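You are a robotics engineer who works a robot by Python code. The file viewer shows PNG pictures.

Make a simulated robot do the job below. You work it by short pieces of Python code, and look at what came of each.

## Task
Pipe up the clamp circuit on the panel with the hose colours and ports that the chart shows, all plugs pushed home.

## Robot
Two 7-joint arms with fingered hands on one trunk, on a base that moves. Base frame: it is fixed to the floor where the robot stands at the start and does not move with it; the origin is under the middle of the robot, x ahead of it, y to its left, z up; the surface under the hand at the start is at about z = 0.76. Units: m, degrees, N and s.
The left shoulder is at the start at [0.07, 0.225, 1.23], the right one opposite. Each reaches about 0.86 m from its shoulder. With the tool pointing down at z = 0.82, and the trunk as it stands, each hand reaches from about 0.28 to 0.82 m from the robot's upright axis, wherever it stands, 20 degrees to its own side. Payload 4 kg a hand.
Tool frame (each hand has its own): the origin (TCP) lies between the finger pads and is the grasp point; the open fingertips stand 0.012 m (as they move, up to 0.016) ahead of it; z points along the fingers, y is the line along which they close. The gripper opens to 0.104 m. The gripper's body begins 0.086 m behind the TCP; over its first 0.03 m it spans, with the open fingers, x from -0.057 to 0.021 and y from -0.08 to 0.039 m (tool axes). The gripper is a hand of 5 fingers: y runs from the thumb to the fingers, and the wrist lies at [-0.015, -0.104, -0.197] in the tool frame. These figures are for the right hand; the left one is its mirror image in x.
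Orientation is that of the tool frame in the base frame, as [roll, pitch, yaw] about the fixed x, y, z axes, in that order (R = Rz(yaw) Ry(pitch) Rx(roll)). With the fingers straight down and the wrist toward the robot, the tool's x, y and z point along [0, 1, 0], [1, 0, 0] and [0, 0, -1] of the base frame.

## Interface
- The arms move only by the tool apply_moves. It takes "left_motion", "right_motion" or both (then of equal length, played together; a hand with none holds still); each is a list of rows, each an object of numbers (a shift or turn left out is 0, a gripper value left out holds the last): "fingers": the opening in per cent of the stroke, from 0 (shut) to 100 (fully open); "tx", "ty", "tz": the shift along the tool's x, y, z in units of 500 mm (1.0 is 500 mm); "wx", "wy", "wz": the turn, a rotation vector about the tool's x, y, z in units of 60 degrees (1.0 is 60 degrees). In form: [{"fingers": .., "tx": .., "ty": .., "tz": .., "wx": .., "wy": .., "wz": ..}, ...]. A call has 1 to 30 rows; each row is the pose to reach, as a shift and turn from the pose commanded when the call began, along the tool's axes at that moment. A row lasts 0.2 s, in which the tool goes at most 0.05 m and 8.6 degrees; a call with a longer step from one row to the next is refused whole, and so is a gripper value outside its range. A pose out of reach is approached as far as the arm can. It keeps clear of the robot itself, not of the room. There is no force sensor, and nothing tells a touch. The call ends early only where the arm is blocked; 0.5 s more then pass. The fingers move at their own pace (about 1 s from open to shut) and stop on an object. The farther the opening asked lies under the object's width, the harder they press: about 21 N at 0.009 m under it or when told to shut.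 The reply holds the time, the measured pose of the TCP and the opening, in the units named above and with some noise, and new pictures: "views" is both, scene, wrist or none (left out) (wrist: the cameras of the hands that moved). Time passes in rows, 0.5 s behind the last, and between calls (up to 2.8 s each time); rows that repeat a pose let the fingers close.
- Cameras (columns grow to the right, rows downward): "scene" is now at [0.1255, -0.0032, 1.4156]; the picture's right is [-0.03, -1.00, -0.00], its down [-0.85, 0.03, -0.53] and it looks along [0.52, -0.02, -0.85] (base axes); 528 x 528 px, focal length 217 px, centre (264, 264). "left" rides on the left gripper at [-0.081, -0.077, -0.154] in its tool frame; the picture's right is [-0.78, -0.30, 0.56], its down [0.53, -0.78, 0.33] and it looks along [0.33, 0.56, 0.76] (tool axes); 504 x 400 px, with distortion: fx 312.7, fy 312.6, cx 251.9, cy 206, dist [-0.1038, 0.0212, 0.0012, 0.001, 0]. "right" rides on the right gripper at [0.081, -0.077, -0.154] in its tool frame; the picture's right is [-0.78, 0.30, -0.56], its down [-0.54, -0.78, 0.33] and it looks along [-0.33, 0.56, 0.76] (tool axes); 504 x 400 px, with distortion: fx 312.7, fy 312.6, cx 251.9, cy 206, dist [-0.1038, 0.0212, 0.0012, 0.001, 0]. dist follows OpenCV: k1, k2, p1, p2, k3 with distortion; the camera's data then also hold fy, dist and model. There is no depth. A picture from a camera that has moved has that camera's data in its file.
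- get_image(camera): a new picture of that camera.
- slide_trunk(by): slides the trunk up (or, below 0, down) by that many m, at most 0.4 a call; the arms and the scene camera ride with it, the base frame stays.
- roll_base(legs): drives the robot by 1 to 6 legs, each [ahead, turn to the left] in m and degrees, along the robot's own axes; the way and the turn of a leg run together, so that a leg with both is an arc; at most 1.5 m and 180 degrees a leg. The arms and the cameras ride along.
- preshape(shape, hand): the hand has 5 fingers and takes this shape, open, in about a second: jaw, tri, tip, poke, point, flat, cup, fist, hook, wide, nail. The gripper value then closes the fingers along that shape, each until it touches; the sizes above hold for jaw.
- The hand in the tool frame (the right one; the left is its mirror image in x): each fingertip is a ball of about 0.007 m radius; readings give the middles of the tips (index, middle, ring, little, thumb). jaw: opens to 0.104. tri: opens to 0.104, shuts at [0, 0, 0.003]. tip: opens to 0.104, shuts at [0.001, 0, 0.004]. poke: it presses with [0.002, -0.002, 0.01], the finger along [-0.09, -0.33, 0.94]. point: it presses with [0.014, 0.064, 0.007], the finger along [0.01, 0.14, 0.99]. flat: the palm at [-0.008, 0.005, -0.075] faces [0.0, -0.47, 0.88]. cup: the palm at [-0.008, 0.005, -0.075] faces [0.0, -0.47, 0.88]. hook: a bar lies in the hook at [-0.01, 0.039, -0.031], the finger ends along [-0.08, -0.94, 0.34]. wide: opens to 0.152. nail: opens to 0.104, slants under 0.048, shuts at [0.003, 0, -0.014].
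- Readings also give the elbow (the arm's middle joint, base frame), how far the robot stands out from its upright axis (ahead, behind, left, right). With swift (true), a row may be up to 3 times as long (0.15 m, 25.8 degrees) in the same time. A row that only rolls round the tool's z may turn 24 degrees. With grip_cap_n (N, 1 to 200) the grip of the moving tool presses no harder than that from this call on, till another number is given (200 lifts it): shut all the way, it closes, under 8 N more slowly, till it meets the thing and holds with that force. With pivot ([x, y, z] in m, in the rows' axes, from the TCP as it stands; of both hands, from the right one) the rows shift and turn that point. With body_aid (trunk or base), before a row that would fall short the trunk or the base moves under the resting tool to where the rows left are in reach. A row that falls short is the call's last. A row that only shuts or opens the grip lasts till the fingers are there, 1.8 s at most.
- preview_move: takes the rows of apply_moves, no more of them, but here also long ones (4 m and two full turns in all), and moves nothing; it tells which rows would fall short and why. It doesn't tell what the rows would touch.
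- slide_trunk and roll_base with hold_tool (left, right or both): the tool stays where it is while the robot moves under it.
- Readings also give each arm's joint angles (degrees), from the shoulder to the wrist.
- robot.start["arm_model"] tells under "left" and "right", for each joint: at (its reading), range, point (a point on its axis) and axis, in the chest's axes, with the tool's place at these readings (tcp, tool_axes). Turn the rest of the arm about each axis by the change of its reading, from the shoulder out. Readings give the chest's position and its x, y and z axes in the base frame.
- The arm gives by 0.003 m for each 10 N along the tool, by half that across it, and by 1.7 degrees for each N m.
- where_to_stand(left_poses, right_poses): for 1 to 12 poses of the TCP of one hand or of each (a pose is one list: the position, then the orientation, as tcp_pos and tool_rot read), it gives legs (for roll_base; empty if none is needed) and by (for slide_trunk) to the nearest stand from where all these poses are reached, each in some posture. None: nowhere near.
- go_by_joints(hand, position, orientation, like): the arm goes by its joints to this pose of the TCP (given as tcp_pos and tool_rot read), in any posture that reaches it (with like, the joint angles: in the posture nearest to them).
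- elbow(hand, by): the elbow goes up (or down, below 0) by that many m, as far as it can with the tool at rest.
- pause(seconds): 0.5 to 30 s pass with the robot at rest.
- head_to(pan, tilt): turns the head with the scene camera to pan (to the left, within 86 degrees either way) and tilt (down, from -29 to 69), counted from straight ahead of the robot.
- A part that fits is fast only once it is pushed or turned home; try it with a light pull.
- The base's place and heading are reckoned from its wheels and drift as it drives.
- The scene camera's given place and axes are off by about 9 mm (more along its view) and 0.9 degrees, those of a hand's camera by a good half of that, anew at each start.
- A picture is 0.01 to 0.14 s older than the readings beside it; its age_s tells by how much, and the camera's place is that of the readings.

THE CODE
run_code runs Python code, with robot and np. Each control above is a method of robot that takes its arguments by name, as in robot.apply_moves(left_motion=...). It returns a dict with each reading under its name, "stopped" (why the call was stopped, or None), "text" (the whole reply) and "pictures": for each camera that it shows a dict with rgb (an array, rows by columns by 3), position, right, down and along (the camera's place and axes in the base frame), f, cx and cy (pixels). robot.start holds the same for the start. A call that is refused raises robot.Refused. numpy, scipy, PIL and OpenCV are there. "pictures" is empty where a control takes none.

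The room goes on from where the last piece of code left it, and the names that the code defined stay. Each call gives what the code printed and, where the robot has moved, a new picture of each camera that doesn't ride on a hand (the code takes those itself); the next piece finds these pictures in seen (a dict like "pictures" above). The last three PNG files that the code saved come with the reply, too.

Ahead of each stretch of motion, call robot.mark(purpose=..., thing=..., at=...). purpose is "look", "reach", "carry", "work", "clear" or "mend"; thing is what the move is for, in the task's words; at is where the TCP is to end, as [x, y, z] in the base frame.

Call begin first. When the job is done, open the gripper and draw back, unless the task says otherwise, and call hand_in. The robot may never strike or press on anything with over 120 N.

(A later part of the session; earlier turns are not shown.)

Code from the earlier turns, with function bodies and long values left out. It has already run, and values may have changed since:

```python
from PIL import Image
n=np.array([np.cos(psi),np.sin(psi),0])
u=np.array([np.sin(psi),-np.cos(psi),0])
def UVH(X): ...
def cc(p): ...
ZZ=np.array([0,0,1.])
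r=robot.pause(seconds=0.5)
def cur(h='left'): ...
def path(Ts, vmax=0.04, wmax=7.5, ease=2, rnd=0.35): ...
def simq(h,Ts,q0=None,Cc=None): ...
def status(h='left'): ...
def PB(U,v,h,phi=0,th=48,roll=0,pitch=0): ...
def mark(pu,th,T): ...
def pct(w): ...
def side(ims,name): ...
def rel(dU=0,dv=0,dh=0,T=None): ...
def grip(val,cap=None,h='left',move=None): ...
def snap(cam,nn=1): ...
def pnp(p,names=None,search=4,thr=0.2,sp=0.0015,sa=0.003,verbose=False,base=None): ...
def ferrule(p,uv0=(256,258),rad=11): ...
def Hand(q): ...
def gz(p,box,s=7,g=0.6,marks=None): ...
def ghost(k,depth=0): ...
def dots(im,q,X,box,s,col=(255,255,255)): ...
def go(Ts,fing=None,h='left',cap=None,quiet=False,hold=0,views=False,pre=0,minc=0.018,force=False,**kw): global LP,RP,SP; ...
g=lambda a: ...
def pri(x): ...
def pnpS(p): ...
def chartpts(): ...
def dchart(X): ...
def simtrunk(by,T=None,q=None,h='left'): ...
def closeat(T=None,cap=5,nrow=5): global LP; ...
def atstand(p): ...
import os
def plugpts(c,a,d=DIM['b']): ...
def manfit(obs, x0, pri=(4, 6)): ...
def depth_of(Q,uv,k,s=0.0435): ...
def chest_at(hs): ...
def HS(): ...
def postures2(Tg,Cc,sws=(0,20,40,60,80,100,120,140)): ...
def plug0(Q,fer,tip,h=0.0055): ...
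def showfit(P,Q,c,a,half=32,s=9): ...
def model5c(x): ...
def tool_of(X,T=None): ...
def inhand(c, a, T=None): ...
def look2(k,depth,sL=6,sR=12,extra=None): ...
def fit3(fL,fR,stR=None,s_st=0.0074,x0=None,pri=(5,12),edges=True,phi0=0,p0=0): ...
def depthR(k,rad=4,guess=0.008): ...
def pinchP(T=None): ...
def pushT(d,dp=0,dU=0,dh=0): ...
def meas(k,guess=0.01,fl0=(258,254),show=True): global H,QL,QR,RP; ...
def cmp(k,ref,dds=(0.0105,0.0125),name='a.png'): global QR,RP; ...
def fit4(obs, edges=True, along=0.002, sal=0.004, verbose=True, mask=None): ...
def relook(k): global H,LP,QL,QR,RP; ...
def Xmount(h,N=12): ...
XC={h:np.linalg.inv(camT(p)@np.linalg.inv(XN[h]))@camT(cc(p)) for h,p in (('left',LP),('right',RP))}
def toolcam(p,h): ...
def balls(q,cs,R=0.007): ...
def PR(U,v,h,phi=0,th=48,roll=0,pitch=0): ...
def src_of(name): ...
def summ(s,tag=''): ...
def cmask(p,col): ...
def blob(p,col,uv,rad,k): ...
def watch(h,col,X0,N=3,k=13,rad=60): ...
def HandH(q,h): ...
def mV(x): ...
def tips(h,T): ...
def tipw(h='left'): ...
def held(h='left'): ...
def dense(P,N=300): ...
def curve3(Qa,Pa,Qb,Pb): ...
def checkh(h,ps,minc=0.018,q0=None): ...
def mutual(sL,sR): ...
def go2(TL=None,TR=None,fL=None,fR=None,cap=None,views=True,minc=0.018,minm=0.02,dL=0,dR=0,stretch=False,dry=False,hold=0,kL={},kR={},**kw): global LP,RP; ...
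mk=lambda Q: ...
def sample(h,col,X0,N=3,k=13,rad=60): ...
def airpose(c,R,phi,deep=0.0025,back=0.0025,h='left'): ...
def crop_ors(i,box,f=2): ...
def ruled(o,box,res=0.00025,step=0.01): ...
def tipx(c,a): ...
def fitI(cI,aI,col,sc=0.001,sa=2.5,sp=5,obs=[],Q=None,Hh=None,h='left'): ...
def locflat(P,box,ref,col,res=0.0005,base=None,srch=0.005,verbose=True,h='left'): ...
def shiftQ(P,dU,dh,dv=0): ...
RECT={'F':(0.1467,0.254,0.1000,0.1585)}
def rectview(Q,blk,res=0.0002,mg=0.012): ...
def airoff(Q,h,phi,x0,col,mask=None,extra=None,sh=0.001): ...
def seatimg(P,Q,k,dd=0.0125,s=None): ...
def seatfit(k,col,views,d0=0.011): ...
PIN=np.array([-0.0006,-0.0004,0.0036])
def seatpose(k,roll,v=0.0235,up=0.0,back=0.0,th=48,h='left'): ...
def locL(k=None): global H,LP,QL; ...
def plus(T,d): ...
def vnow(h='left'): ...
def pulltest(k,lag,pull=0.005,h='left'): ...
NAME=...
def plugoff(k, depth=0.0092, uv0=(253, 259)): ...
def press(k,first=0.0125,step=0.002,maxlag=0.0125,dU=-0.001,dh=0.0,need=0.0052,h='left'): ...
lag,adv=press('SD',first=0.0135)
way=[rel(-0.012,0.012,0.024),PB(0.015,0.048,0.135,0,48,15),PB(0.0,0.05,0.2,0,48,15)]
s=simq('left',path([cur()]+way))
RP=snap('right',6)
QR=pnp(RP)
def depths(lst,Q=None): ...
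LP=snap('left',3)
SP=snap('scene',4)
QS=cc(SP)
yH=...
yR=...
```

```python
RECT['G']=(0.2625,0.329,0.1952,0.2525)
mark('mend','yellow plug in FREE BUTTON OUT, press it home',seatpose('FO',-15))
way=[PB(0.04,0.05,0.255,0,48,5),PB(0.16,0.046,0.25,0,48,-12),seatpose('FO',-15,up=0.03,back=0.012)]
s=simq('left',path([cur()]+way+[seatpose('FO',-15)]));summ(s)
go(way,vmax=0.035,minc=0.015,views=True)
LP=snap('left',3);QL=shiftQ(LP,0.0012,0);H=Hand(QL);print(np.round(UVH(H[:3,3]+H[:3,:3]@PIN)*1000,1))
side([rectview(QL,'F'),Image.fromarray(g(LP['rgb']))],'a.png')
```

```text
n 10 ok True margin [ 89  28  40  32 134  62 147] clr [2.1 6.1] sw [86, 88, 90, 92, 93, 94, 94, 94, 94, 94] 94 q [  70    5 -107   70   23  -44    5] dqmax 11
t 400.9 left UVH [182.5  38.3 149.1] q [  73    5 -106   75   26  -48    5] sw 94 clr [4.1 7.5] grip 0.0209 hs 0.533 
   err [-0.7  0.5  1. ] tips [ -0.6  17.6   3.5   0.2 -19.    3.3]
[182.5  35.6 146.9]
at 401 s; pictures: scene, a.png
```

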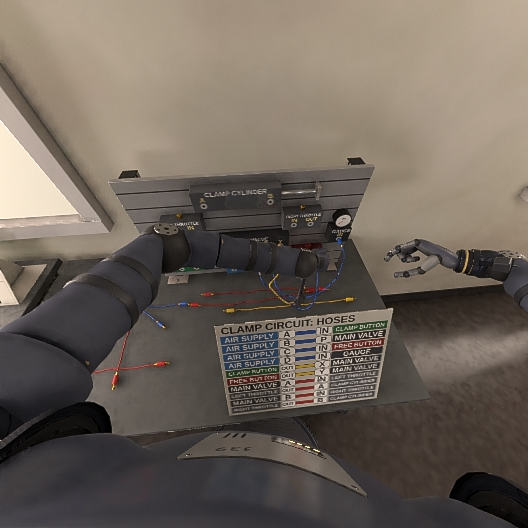

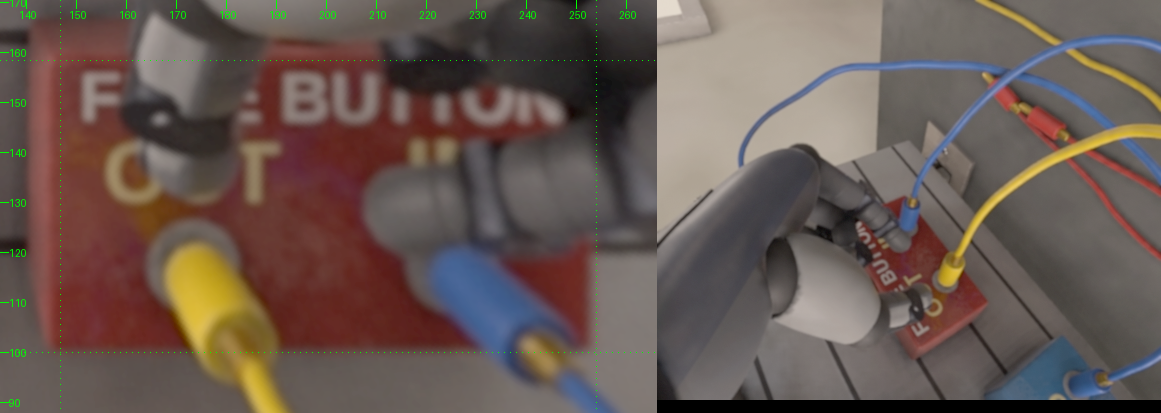

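```python
QL=shiftQ(LP,0.0027,-0.0011);H=Hand(QL);dc=cur()[:3,3]-H[:3,3];print(np.round(np.array([dc@u,-dc@n,dc[2]])*1000,1))
go([plus(seatpose('FO',-15),dc)],vmax=0.012,minc=0.012)
LP=snap('left',4)
def atH(P,T):
    # picture with the camera placed by a known hand pose
    X=T@XC[P['cam']];q=dict(P);q['position']=X[:3,3];q['right']=X[:3,0];q['down']=X[:3,1];q['along']=X[:3,2];return q
H=plus(cur(),-dc);QL=atH(LP,H);print(np.round(UVH(H[:3,3]+H[:3,:3]@PIN)*1000,1))
b=(215,225,285,300);side([rectview(QL,'F'),dots(gz(LP,b,s=8),QL,ghost('FO',0.0092),b,8)],'a.png');os.remove('t.png')
```

```text
[-2.6  0.4  0.7]
t 402.4 left UVH [174.   25.7 118.9] q [  70    5 -107   70   23  -44    4] sw 94 clr [6.8 6.2] grip 0.0209 hs 0.533 
   err [ 1.2 -0.5 -0.9] tips [ -0.6  17.6   3.5   0.2 -19.    3.3]
[175.5  23.  115.6]
at 402 s; pictures: scene, a.png
```

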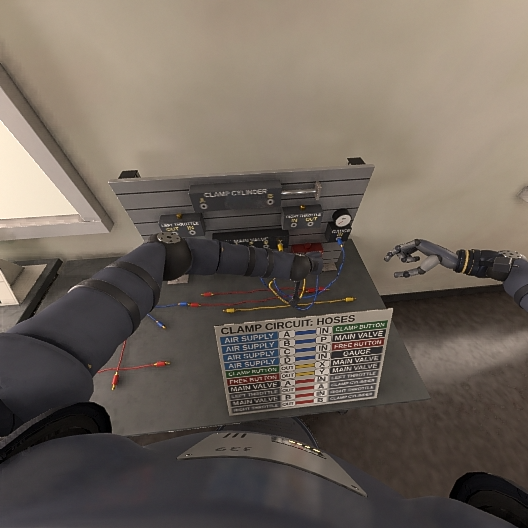

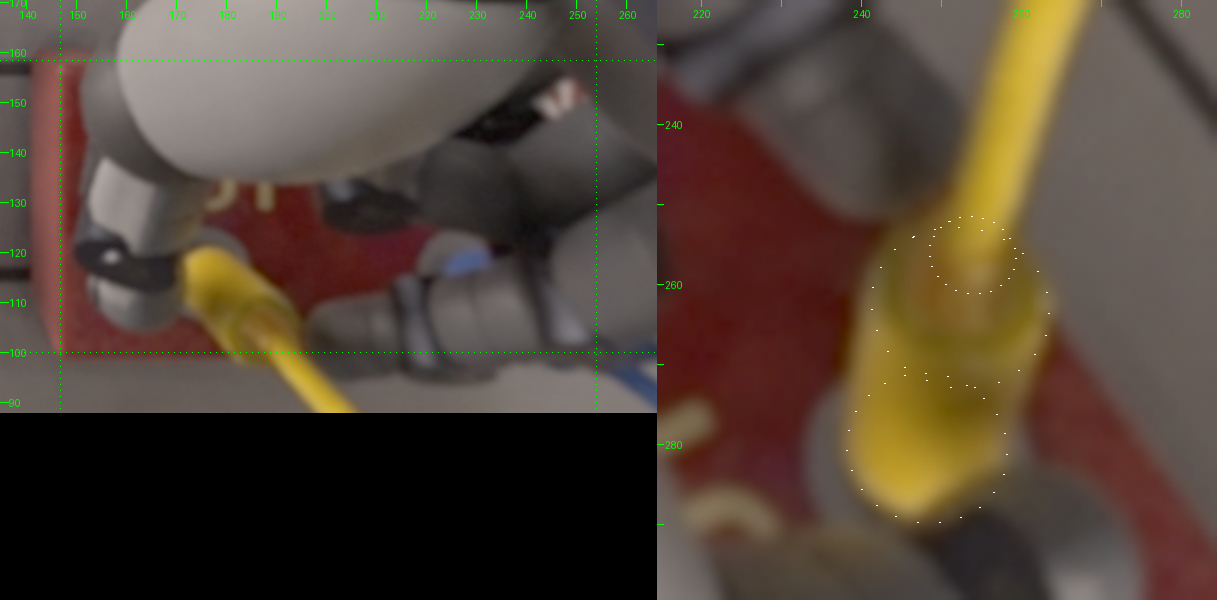

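```python
mark('work','press yellow plug home in FREE BUTTON OUT',rel(0,-0.005,0))
closeat(rel(-0.0005,0,0),cap=5,nrow=3)
lag,adv=press('FO',first=0.0135,maxlag=0.012)
H=plus(cur(),-dc+ZZ*0.001-u*0.0006);QL=atH(LP,H);print(np.round(UVH(H[:3,3]+H[:3,:3]@PIN)*1000,1));RP=snap('right',4);QR=pnp(RP)
side([rectview(QL,'F'),dots(gz(LP,b,s=7),QL,ghost('FO',0.0135),b,7),seatimg(RP,QR,'FO',0.0128)],'a.png')
```

```text
t 404.1 left UVH [174.6  26.1 118.4] q [  70    5 -107   70   23  -44    4] sw 94 clr [6.9 6.1] grip 0.0058 hs 0.533 
tips [ -0.8  10.4   3.5  -0.2 -11.6   2.9]
cmd,adv,tipw [(13.5, 4.2, 20.9), (15.5, 4.0, 21.0)]
[175.8  19.4 116.5]
at 406 s; pictures: scene, a.png
```

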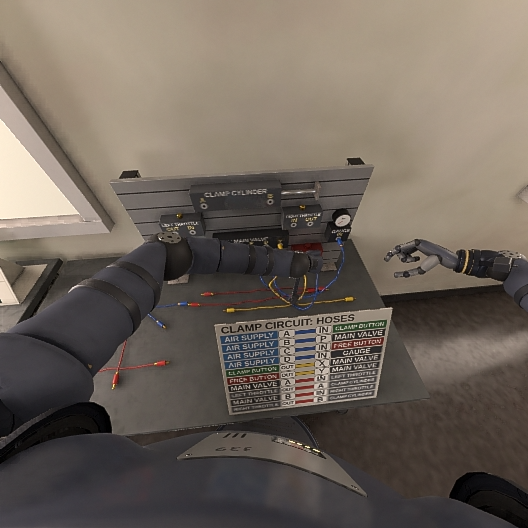

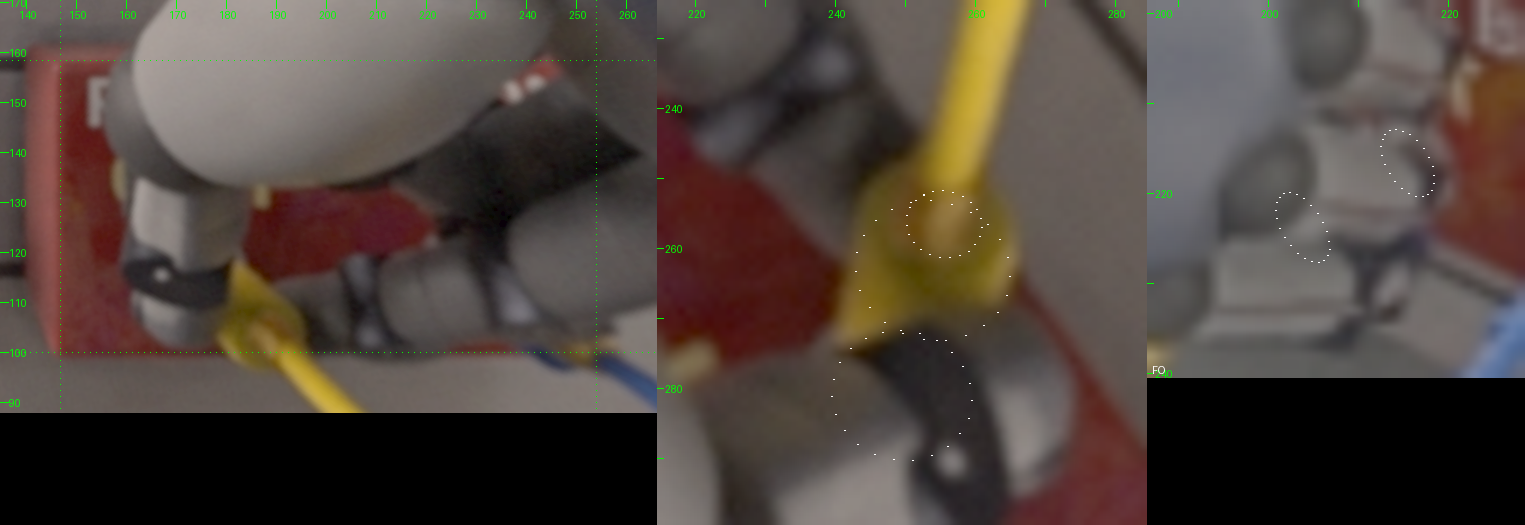

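```python
v0=vnow()
go([rel(-0.0025,0,0.0003)],views=True,vmax=0.001,fing=0,ease=0,force=True);print('adv',round((v0-vnow())*1000,1),tipw())
H=plus(cur(),-dc+ZZ*0.001-u*0.0006);QL=atH(LP,H);print(np.round(UVH(H[:3,3]+H[:3,:3]@PIN)*1000,1))
side([rectview(QL,'F'),dots(gz(LP,b,s=7),QL,ghost('FO',0.0135),b,7)],'a.png');os.remove('t.png')
```

```text
t 407.0 left UVH [174.2  18.1 119.9] q [  70    5 -107   68   25  -42    3] sw 94 clr [7.6 5.2] grip 0.0068 hs 0.533 
   err [ 1.8 -3.9  0.8] tips [ -1.3  10.1   4.5  -2.  -10.9   2.9]
adv 3.9 21.0
[175.1  15.4 117.6]
at 407 s; pictures: scene, a.png
```

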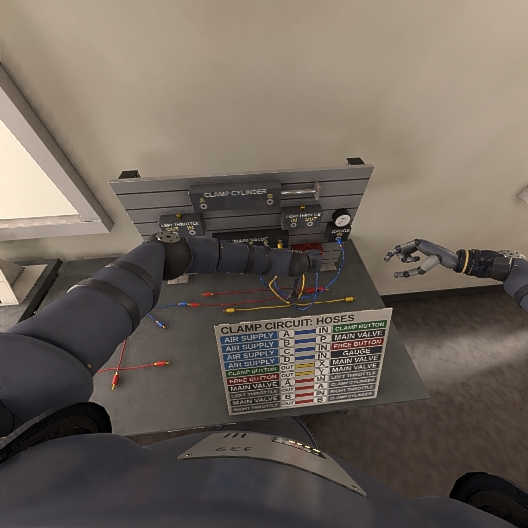

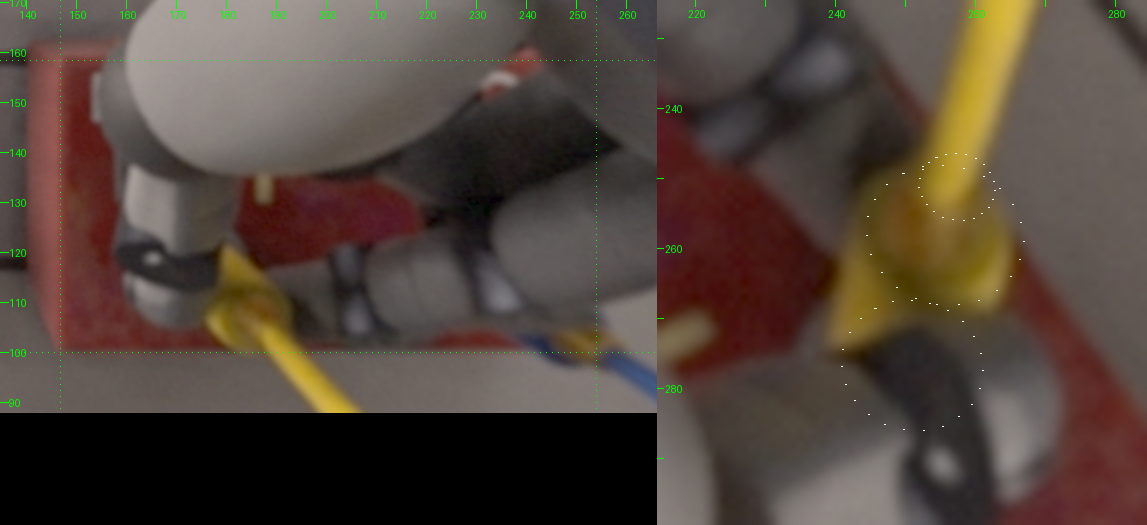

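```python
def pulltest(k,lag,pull=0.004,h='left',dU=0.002):
    mark('work','light pull on the plug in '+NAME[k],rel(0,0.003,0,cur(h)));v0=vnow(h)
    go([rel(dU,lag+0.0015+pull,0,cur(h))],h=h,views=True,vmax=0.006,cap=7,fing=0,quiet=True,force=True);print('came back',round((vnow(h)-v0)*1000,1),'of',round((lag+0.0015+pull)*1000,1),'tips',np.round(np.array(r[h+'_fingertips'])[[0,4]].ravel()*1000,1))
pulltest('FO',lag-0.0039,dU=0.003)
grip(pct(0.022),cap=5)
mark('mend','blue plug in FREE BUTTON IN, press it home',seatpose('FI',5))
way=[rel(0.006,0.012,0.03),seatpose('FI',5,up=0.03,back=0.012)]
go(way,vmax=0.02,minc=0.015,views=True)
LP=snap('left',3);H=plus(cur(),u*0.002);QL=atH(LP,H);print(np.round(UVH(H[:3,3]+H[:3,:3]@PIN)*1000,1))
side([rectview(QL,'F'),Image.fromarray(g(LP['rgb']))],'a.png')
```

```text
came back 3.0 of 13.1 tips [ -0.3  10.4   5.1   1.8 -11.6   2.5]
t 410.1 left UVH [172.5  23.9 118.8] q [  69    5 -106   70   23  -44    4] sw 93 clr [7.  5.9] grip 0.0224 hs 0.534 
[0.0008, 0.0194, 0.0039] [0.0009, -0.0184, 0.0033]
t 411.7 left UVH [223.6  37.5 150.1] q [ 63   7 -97  73   3 -37  20] sw 81 clr [5.6 7.4] grip 0.0219 hs 0.534 
   err [-0.3 -0.3  0.9] tips [  0.   18.3   4.3   0.9 -18.4   3.3]
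[225.4  35.2 147.3]
at 412 s; pictures: scene, a.png
```

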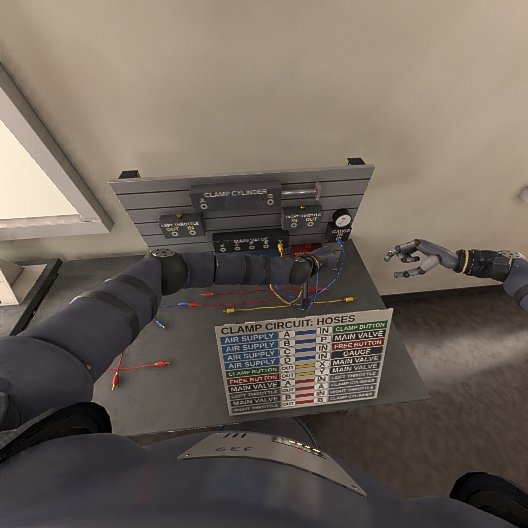

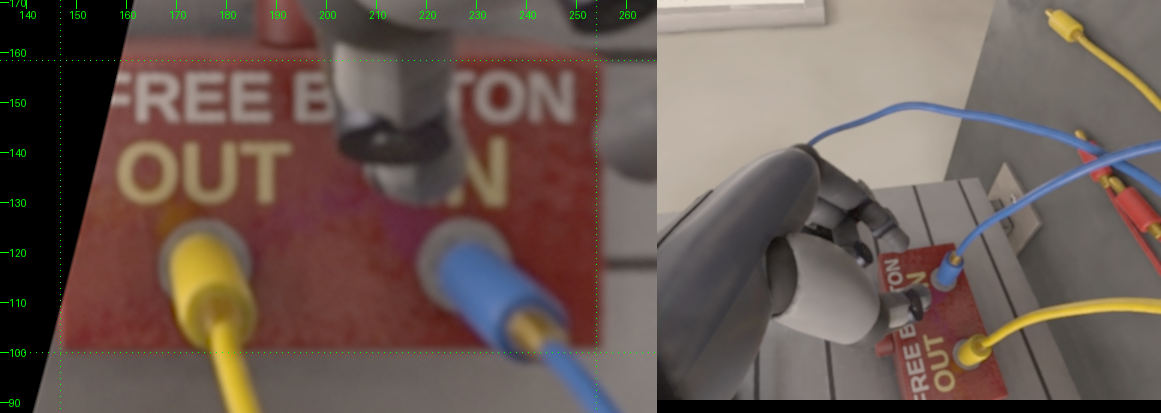

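```python
def press2(k,first=0.0135,need=0.0058,dU=-0.002,dh=0.0,h='left',sweeps=((-0.002,0,0.0),(0,0.002,0.0),(0.0035,0,0),(0,-0.004,0))):
    v0=vnow(h);hist=[];sg=1 if h=='left' else -1;cmd=first;off_=np.array([dU,dh])
    go([rel(sg*dU,-first,dh,cur(h))],h=h,views=True,vmax=0.005,cap=200,fing=0,pre=1,quiet=True,ease=1,force=True);adv=v0-vnow(h);hist.append((round(adv*1000,1),tipw(h)))
    for a_,b_,c_ in sweeps:
        if adv>need or tipw(h)<18.5: break
        d=max(0,min(0.002,0.0105-(cmd-adv)));cmd+=d;off_+=(a_,b_)
        go([rel(sg*a_,-d,b_,cur(h))],h=h,views=True,vmax=0.0012,fing=0,quiet=True,ease=0,force=True);adv=v0-vnow(h);hist.append((round(adv*1000,1),tipw(h)))
    print('adv,tipw',hist,'lag %.1f'%((cmd-adv)*1000),'off',np.round(off_*1000,1));return cmd-adv,adv,off_
dc=-u*0.0008+ZZ*0.0011
go([plus(seatpose('FI',5),dc)],vmax=0.012,minc=0.012,views=True)
H=plus(cur(),-dc);QL=atH(LP,H);P=UVH(H[:3,3]+H[:3,:3]@PIN);print(np.round(P*1000,1));fl=ferrule(LP,(253,259),10)[0];print(fl);i0=dots(gz(LP,b,s=7),QL,ghost('FI',0.0092),b,7)
if abs(fl[0]-253)<3.5 and abs(fl[1]-259.5)<4.5:
    mark('work','press blue plug home in FREE BUTTON IN',rel(0,-0.005,0))
    closeat(rel(-(fl[1]-259.5-0.9*(P[1]*1000-23.3))*0.0005,0,-(fl[0]-253)*0.0005),cap=5,nrow=3)
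    lag,adv,off_=press2('FI',sweeps=((-0.002,0,0),))
RP=snap('right',4);QR=pnp(RP);H=plus(cur(),-dc);QL=atH(LP,H)
side([i0,dots(gz(LP,b,s=7),QL,ghost('FI',0.0135),b,7),seatimg(RP,QR,'FI',0.0128)],'a.png')
```

```text
t 413.0 left UVH [227.3  26.7 120.3] q [ 59   5 -96  65  -2 -30  22] sw 79 clr [6.  6.2] grip 0.0219 hs 0.534 
   err [ 1.5  0.9 -0.1] tips [  0.   18.3   4.3   0.9 -18.4   3.3]
[228.   24.4 116.4]
[253.6316 260.2833]
t 414.7 left UVH [226.8  26.5 120.7] q [ 59   5 -96  65  -2 -31  22] sw 79 clr [6.1 6.1] grip 0.0087 hs 0.534 
tips [ -0.9  11.1   3.2  -0.3 -13.6   2.4]
adv,tipw [(3.2, 20.9), (3.5, 20.9)] lag 10.2 off [-4.  0.]
at 417 s; pictures: scene, a.png
```

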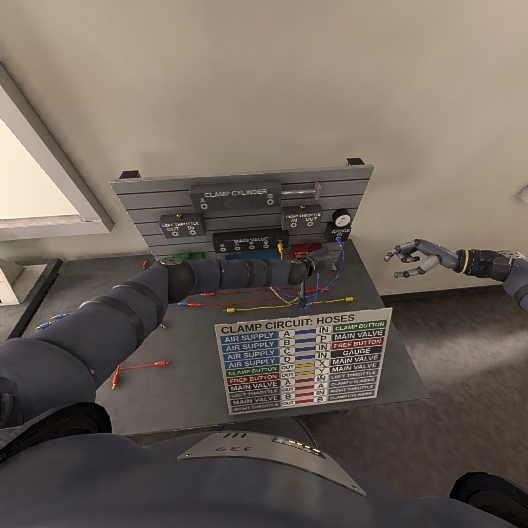

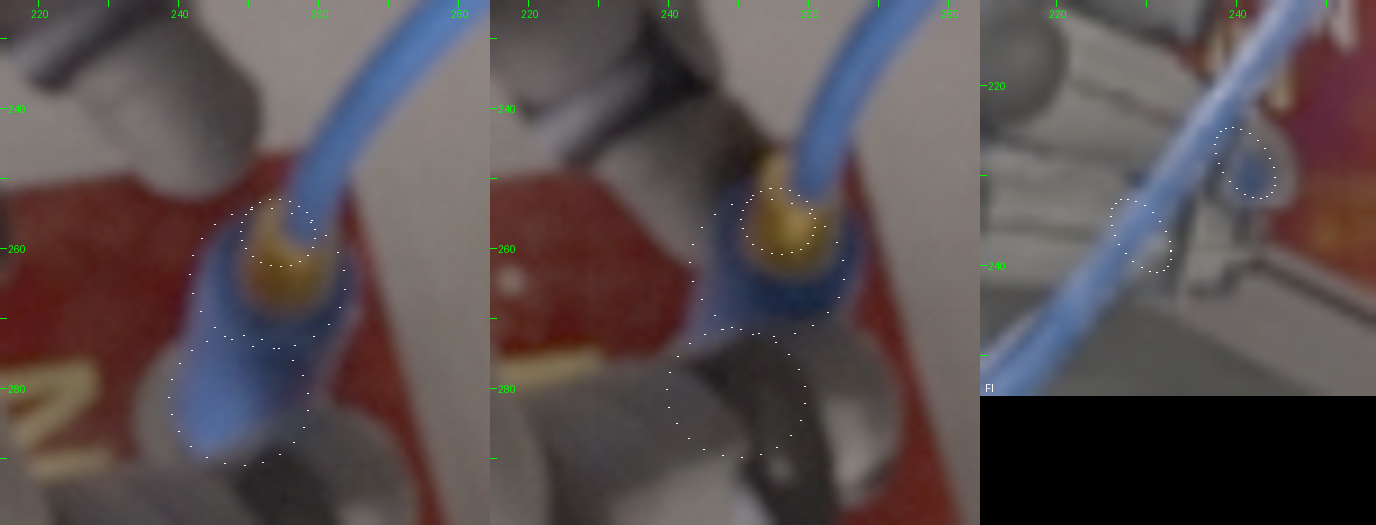

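```python
print(np.round(UVH(H[:3,3]+H[:3,:3]@PIN)*1000,1),np.round(UVH(pinchP(H))*1000,1),np.array(r['left_fingertips'])[[0,4]]);status()
LP=snap('left',4);QL=atH(LP,H)
rectview(QL,'F',res=0.00012).save('a.png')
```

```text
[226.9  20.7 117.4] [225.2  21.7 116.5] [[-0.0019  0.0083  0.004 ]
 [-0.0018 -0.0126  0.0027]]
t 416.7 left UVH [226.2  22.9 121.4] q [ 60   5 -96  64   0 -29  22] sw 80 clr [6.2 5.8] grip 0.0067 hs 0.534
at 417 s; pictures: a.png
```

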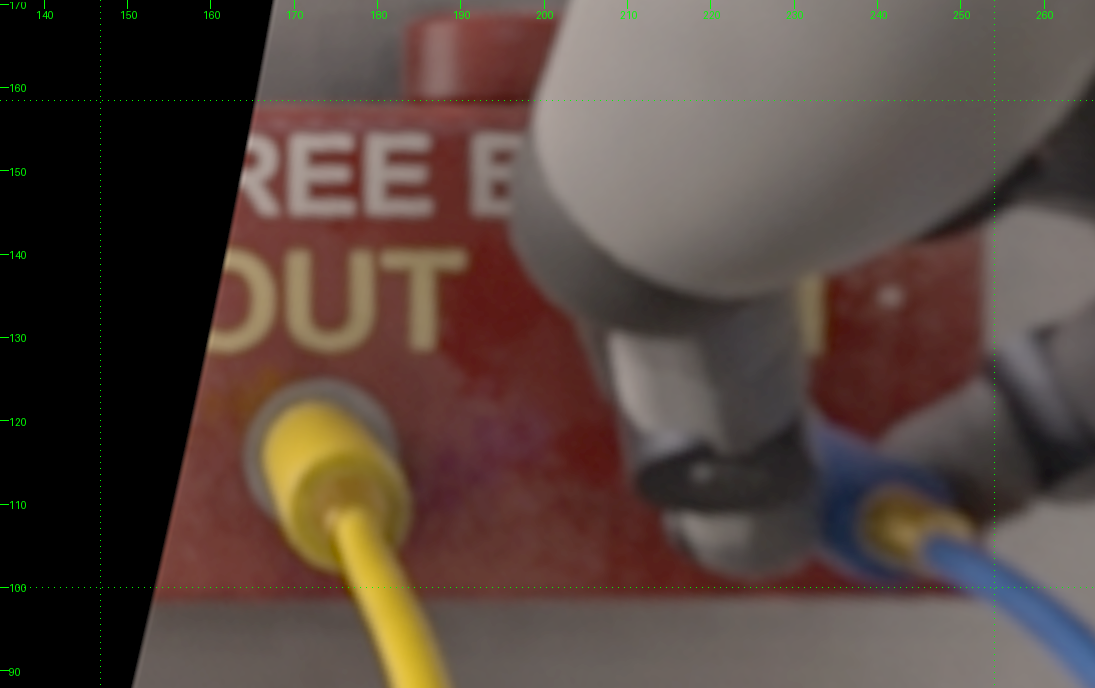

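```python
v0=vnow();hist=[]
for a_,d_,b_ in ((0.0008,0.002,0.0),(0,0,-0.0015),(0.0015,0,0),(-0.003,0,0.003)):
    go([rel(a_,-d_,b_)],views=True,vmax=0.0012,fing=0,quiet=True,ease=0,force=True);adv=v0-vnow();off_+=(a_,b_);hist.append((round(adv*1000,1),tipw()))
    if adv>0.0027 or tipw()<18.8: break
print(hist,off_);lag+=0.002-adv
H=plus(cur(),-dc+u*0.001+ZZ*0.001);QL=atH(LP,H)
side([rectview(QL,'F'),dots(gz(LP,b,s=7),QL,ghost('FI',0.0135),b,7)],'a.png');os.remove('t.png')
```

```text
[(3.4, 20.9)] [-0.0032  0.    ]
at 417 s; pictures: scene, a.png
```

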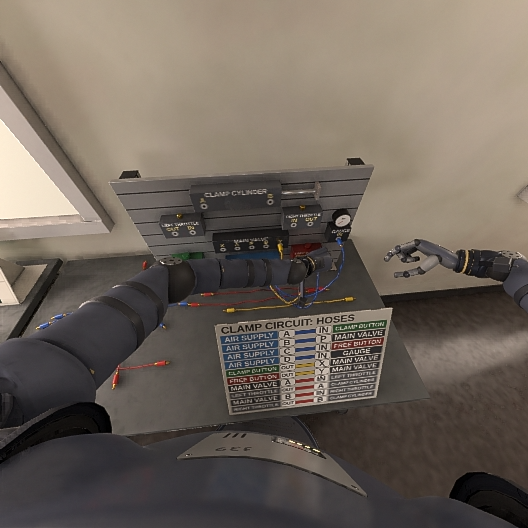

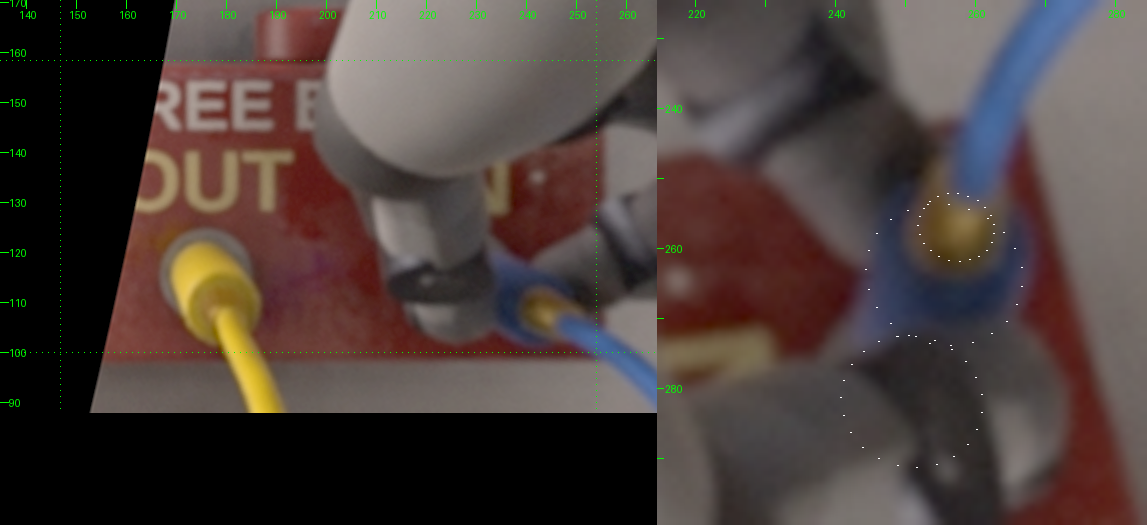

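```python
pulltest('FI',lag,dU=0.003)
grip(pct(0.022),cap=5)
mark('mend','blue plug in GAUGE IN, press it home',seatpose('G',18))
way=[rel(-0.003,0.012,0.028),PB(0.225,0.042,0.235,0,48,14),seatpose('G',18,up=0.03,back=0.012)]
s=simq('left',path([cur()]+way+[seatpose('G',18)]));summ(s)
go(way,vmax=0.03,minc=0.012,views=True)
LP=snap('left',3);H=plus(cur(),u*0.002);QL=atH(LP,H);print(np.round(UVH(H[:3,3]+H[:3,:3]@PIN)*1000,1))
RP=snap('right',6);QR=pnp(RP);print(depthR('FI',guess=0.012))
side([rectview(QL,'G'),seatimg(RP,QR,'FO',0.0128),seatimg(RP,QR,'FI',0.0128)],'a.png')
```

```text
came back 2.3 of 14.3 tips [ -1.   11.4   4.2   1.1 -12.9   3.1]
t 420.2 left UVH [227.4  24.7 119.4] q [ 60   4 -96  65  -2 -30  23] sw 81 clr [6.2 6. ] grip 0.0222 hs 0.533 
[0.0001, 0.0189, 0.0035] [-0.0011, -0.0196, 0.003]
 n 7 ok True margin [104  23  50  62 159  77 143] clr [3.  6.1] sw [81, 81, 80, 78, 76, 74, 73] 73 q [ 62   0 -88  65  -5 -30  29] dqmax 7
t 422.8 left UVH [285.   36.  242.4] q [ 64   4 -88  74  -1 -36  26] sw 74 clr [3.4 7.3] grip 0.0222 hs 0.533 
   err [-0.9 -1.7 -0.6] tips [  0.1  18.9   3.5  -1.1 -19.6   3. ]
[287.5  33.8 239.6]
None
at 423 s; pictures: scene, a.png
```

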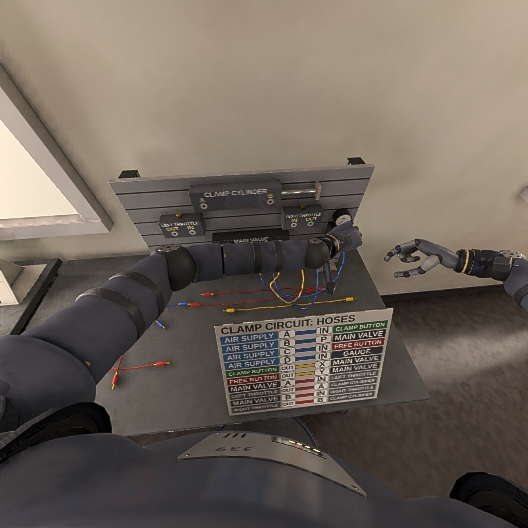

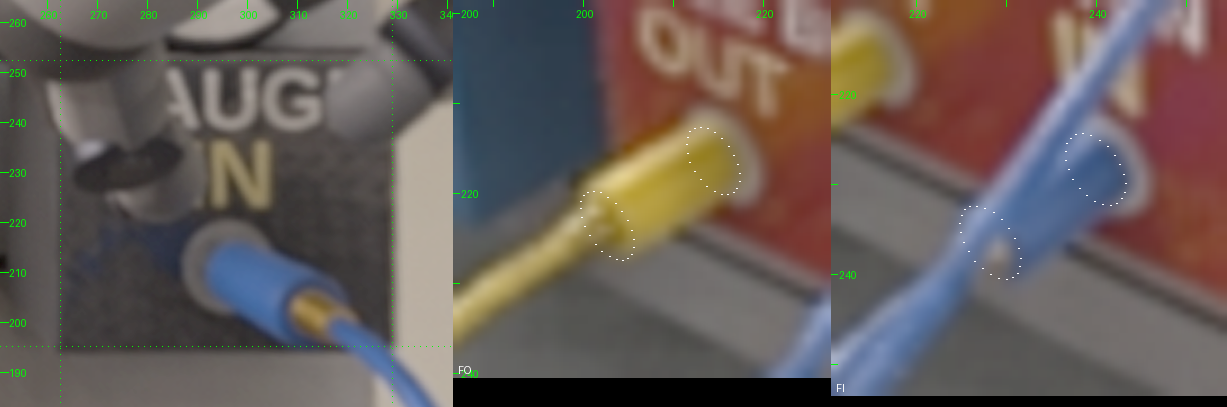

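```python
Tg=plus(seatpose('G',18),dc)
mark('reach','blue plug in the gauge port, to press it home',Tg)
go([Tg],vmax=0.012,minc=0.012,views=True)
import os
print(ferrule(LP,(253,259),5))
from PIL import Image
Image.fromarray(LP['rgb']).resize((1008,800),Image.LANCZOS).save('a.png')
```

```text
t 424.1 left UVH [293.7  27.2 216. ] q [ 62   0 -89  66  -5 -31  29] sw 74 clr [4.6 6.3] grip 0.0222 hs 0.531 
   err [-0.6  1.4  0.4] tips [  0.1  18.9   3.5  -1.1 -19.6   3. ]
(array([256.1793, 261.6324]), np.float64(71.9088042158255))
at 424 s; pictures: scene, a.png
```

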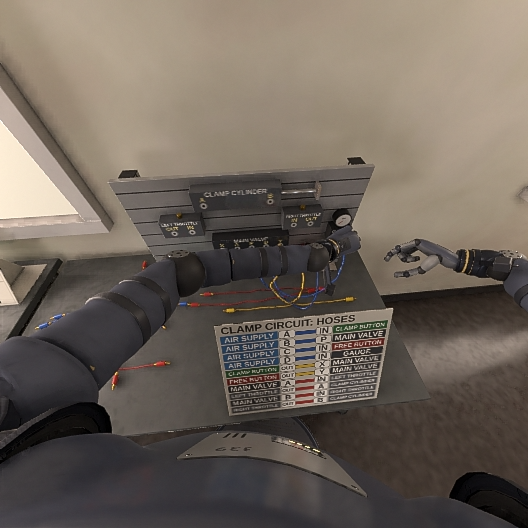

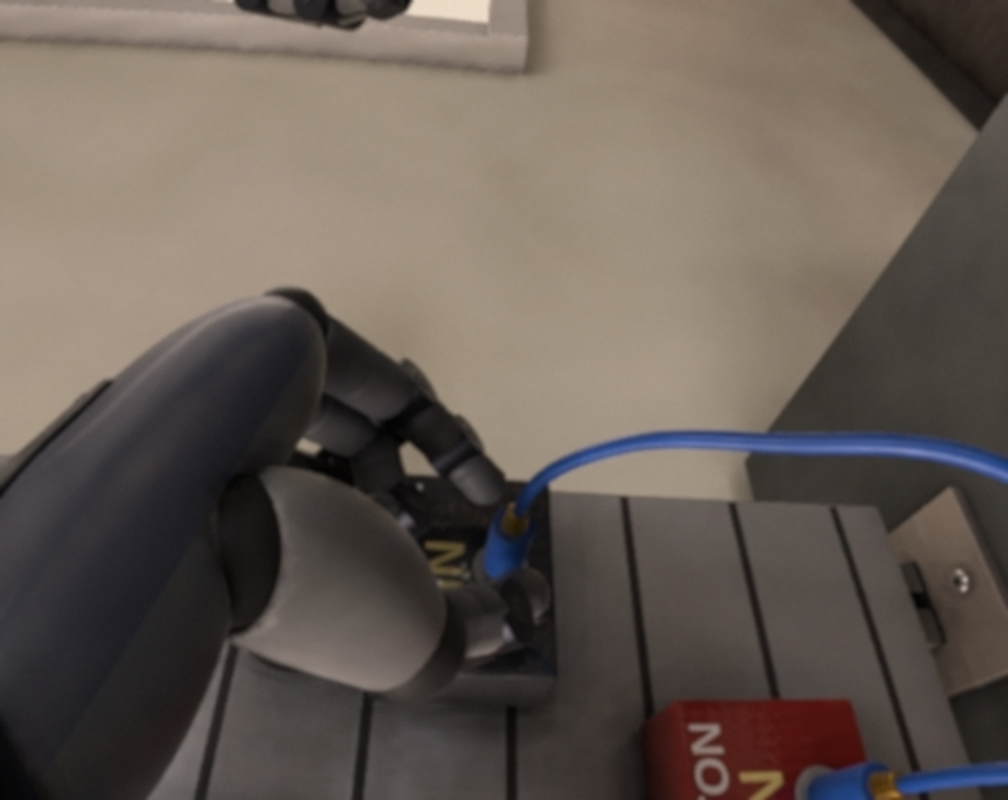

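```python
closeat(rel(0,-0.0005,-0.0013),cap=5,nrow=3)
print(ferrule(LP,(253,259),5),tipw())
Image.fromarray(LP['rgb'][180:340,170:370]).resize((1000,800),Image.LANCZOS).save('a.png')
```

```text
t 425.2 left UVH [294.   26.5 214. ] q [ 62   0 -88  66  -5 -31  29] sw 74 clr [4.7 6.2] grip 0.0061 hs 0.531 
tips [ -1.    9.8   4.7   0.3 -13.    2.8]
(array([254.5867, 262.6146]), np.float64(69.94899533386581)) 22.8
at 425 s; pictures: scene, a.png
```

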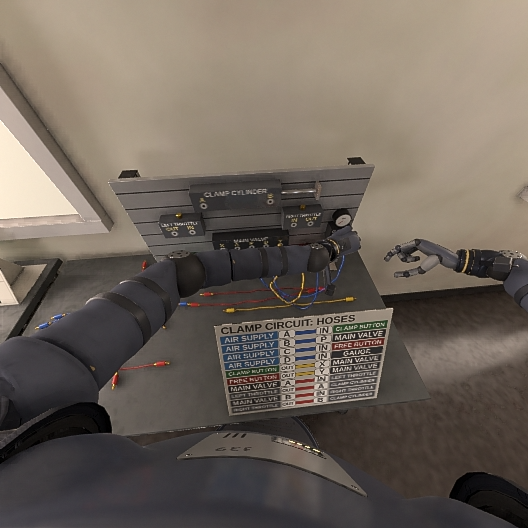

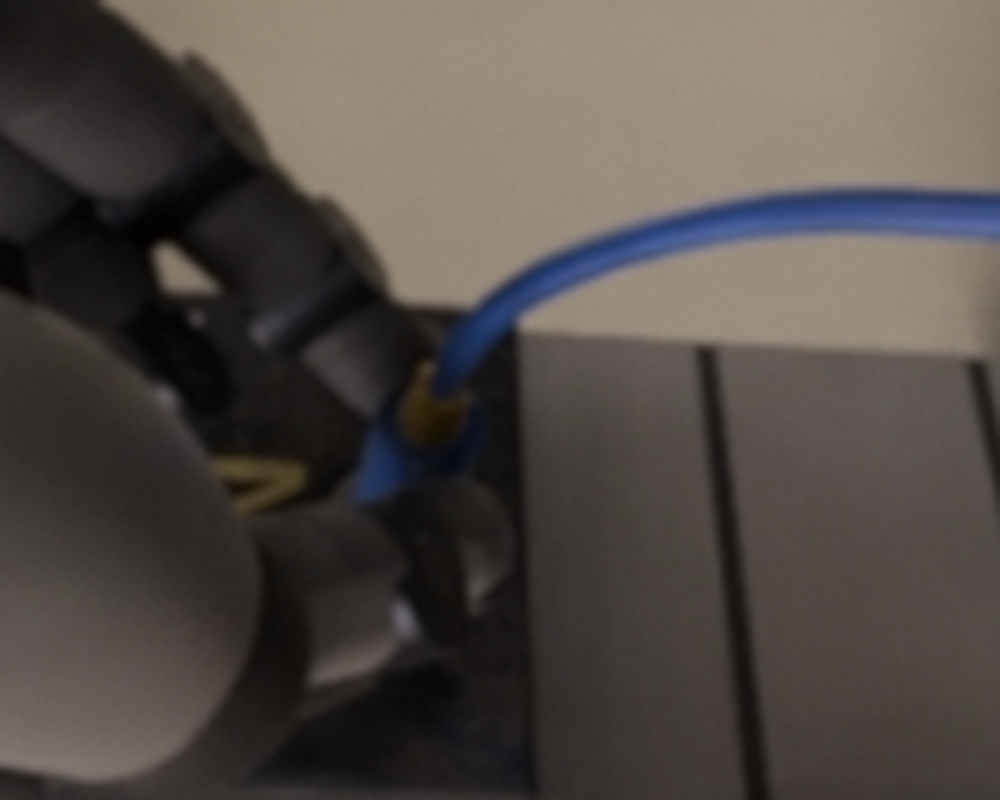

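```python
mark('work','press the blue plug home in the gauge port',rel(0,-0.007,0))
res=press2('G',first=0.0145,dU=-0.0035)
status();print(np.round(np.array(r['left_fingertips'])[[0,4]].ravel()*1000,1))
Image.fromarray(LP['rgb'][180:340,170:370]).resize((1000,800),Image.LANCZOS).save('a.png')
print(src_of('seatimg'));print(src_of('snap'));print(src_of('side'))
```

```text
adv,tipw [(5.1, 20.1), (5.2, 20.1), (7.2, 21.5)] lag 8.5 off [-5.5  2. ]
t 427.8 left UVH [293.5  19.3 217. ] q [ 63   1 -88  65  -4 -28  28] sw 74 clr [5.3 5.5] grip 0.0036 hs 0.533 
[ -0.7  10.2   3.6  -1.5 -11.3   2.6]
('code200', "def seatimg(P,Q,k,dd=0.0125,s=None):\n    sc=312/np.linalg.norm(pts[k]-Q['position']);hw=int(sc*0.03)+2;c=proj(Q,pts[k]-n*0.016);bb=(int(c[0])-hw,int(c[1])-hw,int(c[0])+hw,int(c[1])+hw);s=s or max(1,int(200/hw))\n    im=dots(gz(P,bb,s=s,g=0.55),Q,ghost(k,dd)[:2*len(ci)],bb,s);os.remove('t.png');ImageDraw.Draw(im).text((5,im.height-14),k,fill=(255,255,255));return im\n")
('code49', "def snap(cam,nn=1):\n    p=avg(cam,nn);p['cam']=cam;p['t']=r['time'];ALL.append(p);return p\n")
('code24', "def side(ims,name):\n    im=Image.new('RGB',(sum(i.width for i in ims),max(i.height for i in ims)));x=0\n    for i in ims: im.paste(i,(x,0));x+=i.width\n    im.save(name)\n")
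at 428 s; pictures: scene, a.png
```

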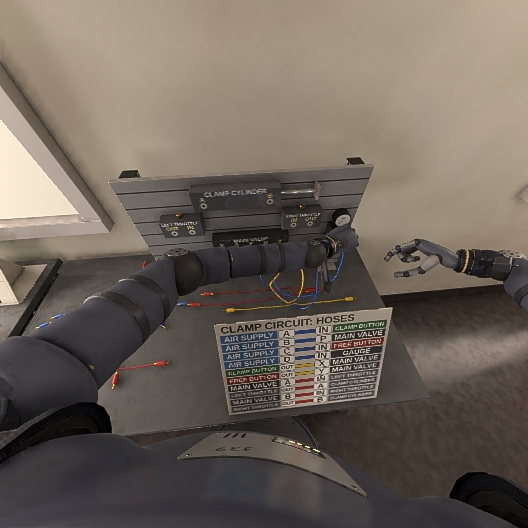

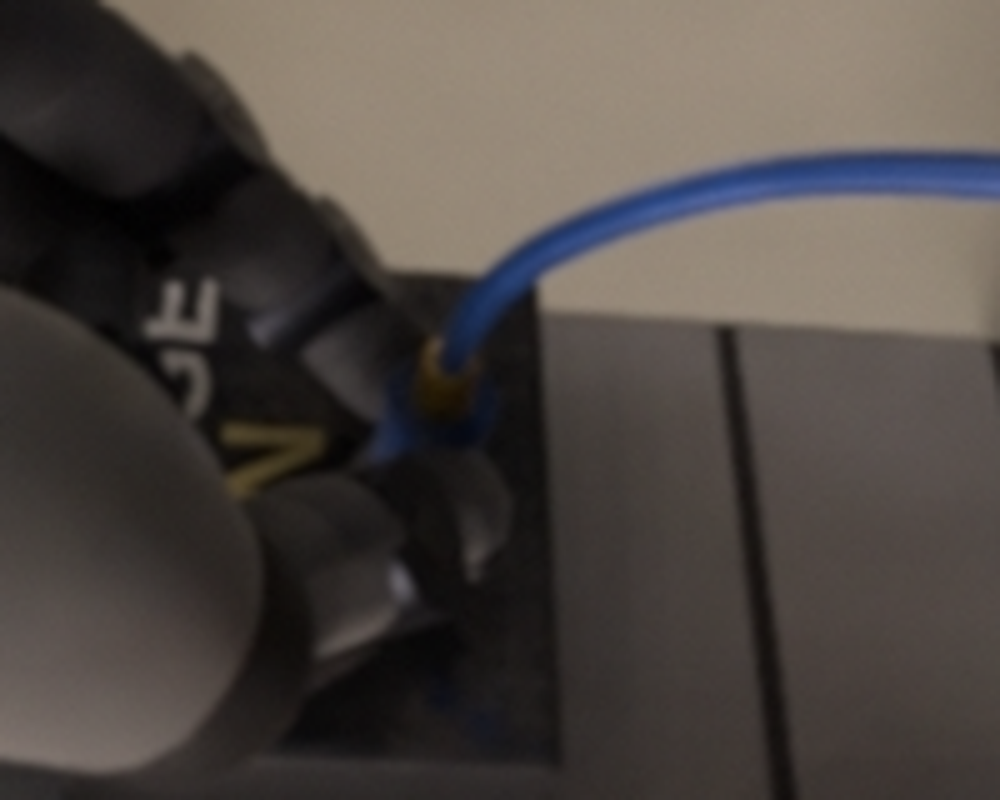

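```python
RP=snap('right',3)
print(type(QR), QR['position'], RP['position'])
print(depthR('G',guess=0.0125))
im=seatimg(RP,QR,'G');im.save('a.png')
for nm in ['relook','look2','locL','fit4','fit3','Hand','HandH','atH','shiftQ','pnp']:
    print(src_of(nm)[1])
```

```text
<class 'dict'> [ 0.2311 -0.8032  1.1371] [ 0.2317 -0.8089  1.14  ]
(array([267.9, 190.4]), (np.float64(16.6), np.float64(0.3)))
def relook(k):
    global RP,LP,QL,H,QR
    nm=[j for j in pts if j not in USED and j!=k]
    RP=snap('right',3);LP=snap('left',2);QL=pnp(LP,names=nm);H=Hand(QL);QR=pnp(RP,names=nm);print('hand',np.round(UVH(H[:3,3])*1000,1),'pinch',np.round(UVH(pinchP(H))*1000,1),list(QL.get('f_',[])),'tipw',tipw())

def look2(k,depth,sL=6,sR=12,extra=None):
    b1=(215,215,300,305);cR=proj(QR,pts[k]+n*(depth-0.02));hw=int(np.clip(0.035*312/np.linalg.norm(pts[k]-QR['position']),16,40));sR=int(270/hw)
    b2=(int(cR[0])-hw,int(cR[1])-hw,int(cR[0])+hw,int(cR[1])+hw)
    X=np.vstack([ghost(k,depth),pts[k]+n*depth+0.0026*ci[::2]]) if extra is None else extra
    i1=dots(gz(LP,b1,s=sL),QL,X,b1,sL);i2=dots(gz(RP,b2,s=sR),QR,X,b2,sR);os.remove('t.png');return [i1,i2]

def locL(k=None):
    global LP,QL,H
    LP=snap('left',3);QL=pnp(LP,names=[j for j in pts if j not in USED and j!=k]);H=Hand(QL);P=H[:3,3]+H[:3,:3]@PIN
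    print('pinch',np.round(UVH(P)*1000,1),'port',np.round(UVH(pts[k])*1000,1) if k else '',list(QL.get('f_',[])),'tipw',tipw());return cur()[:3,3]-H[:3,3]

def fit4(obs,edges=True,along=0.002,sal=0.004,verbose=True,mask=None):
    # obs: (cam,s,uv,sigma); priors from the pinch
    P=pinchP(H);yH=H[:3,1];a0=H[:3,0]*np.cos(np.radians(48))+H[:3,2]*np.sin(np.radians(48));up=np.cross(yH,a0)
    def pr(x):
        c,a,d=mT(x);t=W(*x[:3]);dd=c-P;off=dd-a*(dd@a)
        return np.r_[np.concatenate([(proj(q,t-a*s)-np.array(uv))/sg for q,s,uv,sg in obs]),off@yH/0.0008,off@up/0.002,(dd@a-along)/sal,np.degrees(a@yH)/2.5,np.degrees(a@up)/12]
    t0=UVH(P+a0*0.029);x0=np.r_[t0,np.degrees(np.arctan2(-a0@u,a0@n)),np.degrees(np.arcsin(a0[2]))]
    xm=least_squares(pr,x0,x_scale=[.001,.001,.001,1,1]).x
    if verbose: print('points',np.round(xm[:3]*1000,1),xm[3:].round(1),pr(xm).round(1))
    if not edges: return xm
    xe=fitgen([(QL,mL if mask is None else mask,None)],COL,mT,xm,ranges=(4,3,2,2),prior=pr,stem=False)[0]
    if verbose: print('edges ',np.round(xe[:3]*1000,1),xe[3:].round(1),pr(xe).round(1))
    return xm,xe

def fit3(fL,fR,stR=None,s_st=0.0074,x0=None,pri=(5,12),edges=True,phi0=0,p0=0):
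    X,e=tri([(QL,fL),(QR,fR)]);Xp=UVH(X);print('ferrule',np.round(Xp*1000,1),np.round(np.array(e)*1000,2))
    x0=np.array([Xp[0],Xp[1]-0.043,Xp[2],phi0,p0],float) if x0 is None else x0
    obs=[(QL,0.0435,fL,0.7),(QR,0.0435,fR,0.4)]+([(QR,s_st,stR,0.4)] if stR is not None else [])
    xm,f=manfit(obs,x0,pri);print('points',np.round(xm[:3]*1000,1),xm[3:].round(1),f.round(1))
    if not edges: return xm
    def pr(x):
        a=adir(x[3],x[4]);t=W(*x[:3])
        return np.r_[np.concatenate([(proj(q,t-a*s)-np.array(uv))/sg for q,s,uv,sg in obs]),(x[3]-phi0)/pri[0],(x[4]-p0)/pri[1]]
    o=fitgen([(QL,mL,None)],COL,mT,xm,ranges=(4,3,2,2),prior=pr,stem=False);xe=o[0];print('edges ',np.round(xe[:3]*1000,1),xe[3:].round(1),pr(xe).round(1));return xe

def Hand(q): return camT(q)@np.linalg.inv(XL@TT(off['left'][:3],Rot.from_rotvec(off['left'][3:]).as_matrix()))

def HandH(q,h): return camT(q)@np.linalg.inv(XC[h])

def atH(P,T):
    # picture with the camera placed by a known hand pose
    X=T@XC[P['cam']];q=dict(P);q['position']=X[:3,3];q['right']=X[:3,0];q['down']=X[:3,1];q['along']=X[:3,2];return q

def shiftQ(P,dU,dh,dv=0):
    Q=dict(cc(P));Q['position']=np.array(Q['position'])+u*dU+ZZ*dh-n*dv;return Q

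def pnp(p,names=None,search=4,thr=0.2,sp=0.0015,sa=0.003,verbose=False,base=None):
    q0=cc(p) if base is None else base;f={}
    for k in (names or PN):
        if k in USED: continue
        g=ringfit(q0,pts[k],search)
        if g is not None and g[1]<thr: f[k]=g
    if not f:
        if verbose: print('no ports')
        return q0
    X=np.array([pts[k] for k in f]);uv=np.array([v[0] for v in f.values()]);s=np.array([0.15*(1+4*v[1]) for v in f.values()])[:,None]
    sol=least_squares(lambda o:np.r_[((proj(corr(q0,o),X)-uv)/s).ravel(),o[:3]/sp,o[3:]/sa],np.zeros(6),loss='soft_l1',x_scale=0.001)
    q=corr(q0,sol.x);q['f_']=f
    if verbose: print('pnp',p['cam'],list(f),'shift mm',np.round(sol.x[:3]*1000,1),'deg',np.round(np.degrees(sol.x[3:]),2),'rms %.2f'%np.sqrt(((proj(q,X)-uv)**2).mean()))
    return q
at 428 s; pictures: a.png
```

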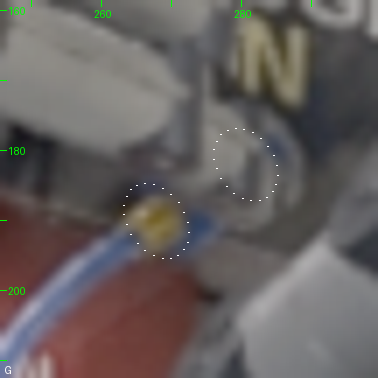

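```python
pulltest('G',res[0],dU=0.004)
status()
RP=snap('right',3);print(depthR('G',guess=0.0125))
seatimg(RP,QR,'G').save('a.png')
```

```text
came back 3.2 of 14.0 tips [-2.9  6.7  4.2  3.3 -3.4  1.2]
t 429.3 left UVH [292.5  22.5 219.7] q [ 63   1 -88  66  -5 -30  28] sw 73 clr [5.1 5.7] grip 0.0028 hs 0.531 
(array([266.1, 192.3]), (np.float64(12.7), np.float64(0.98)))
at 429 s; pictures: scene, a.png
```

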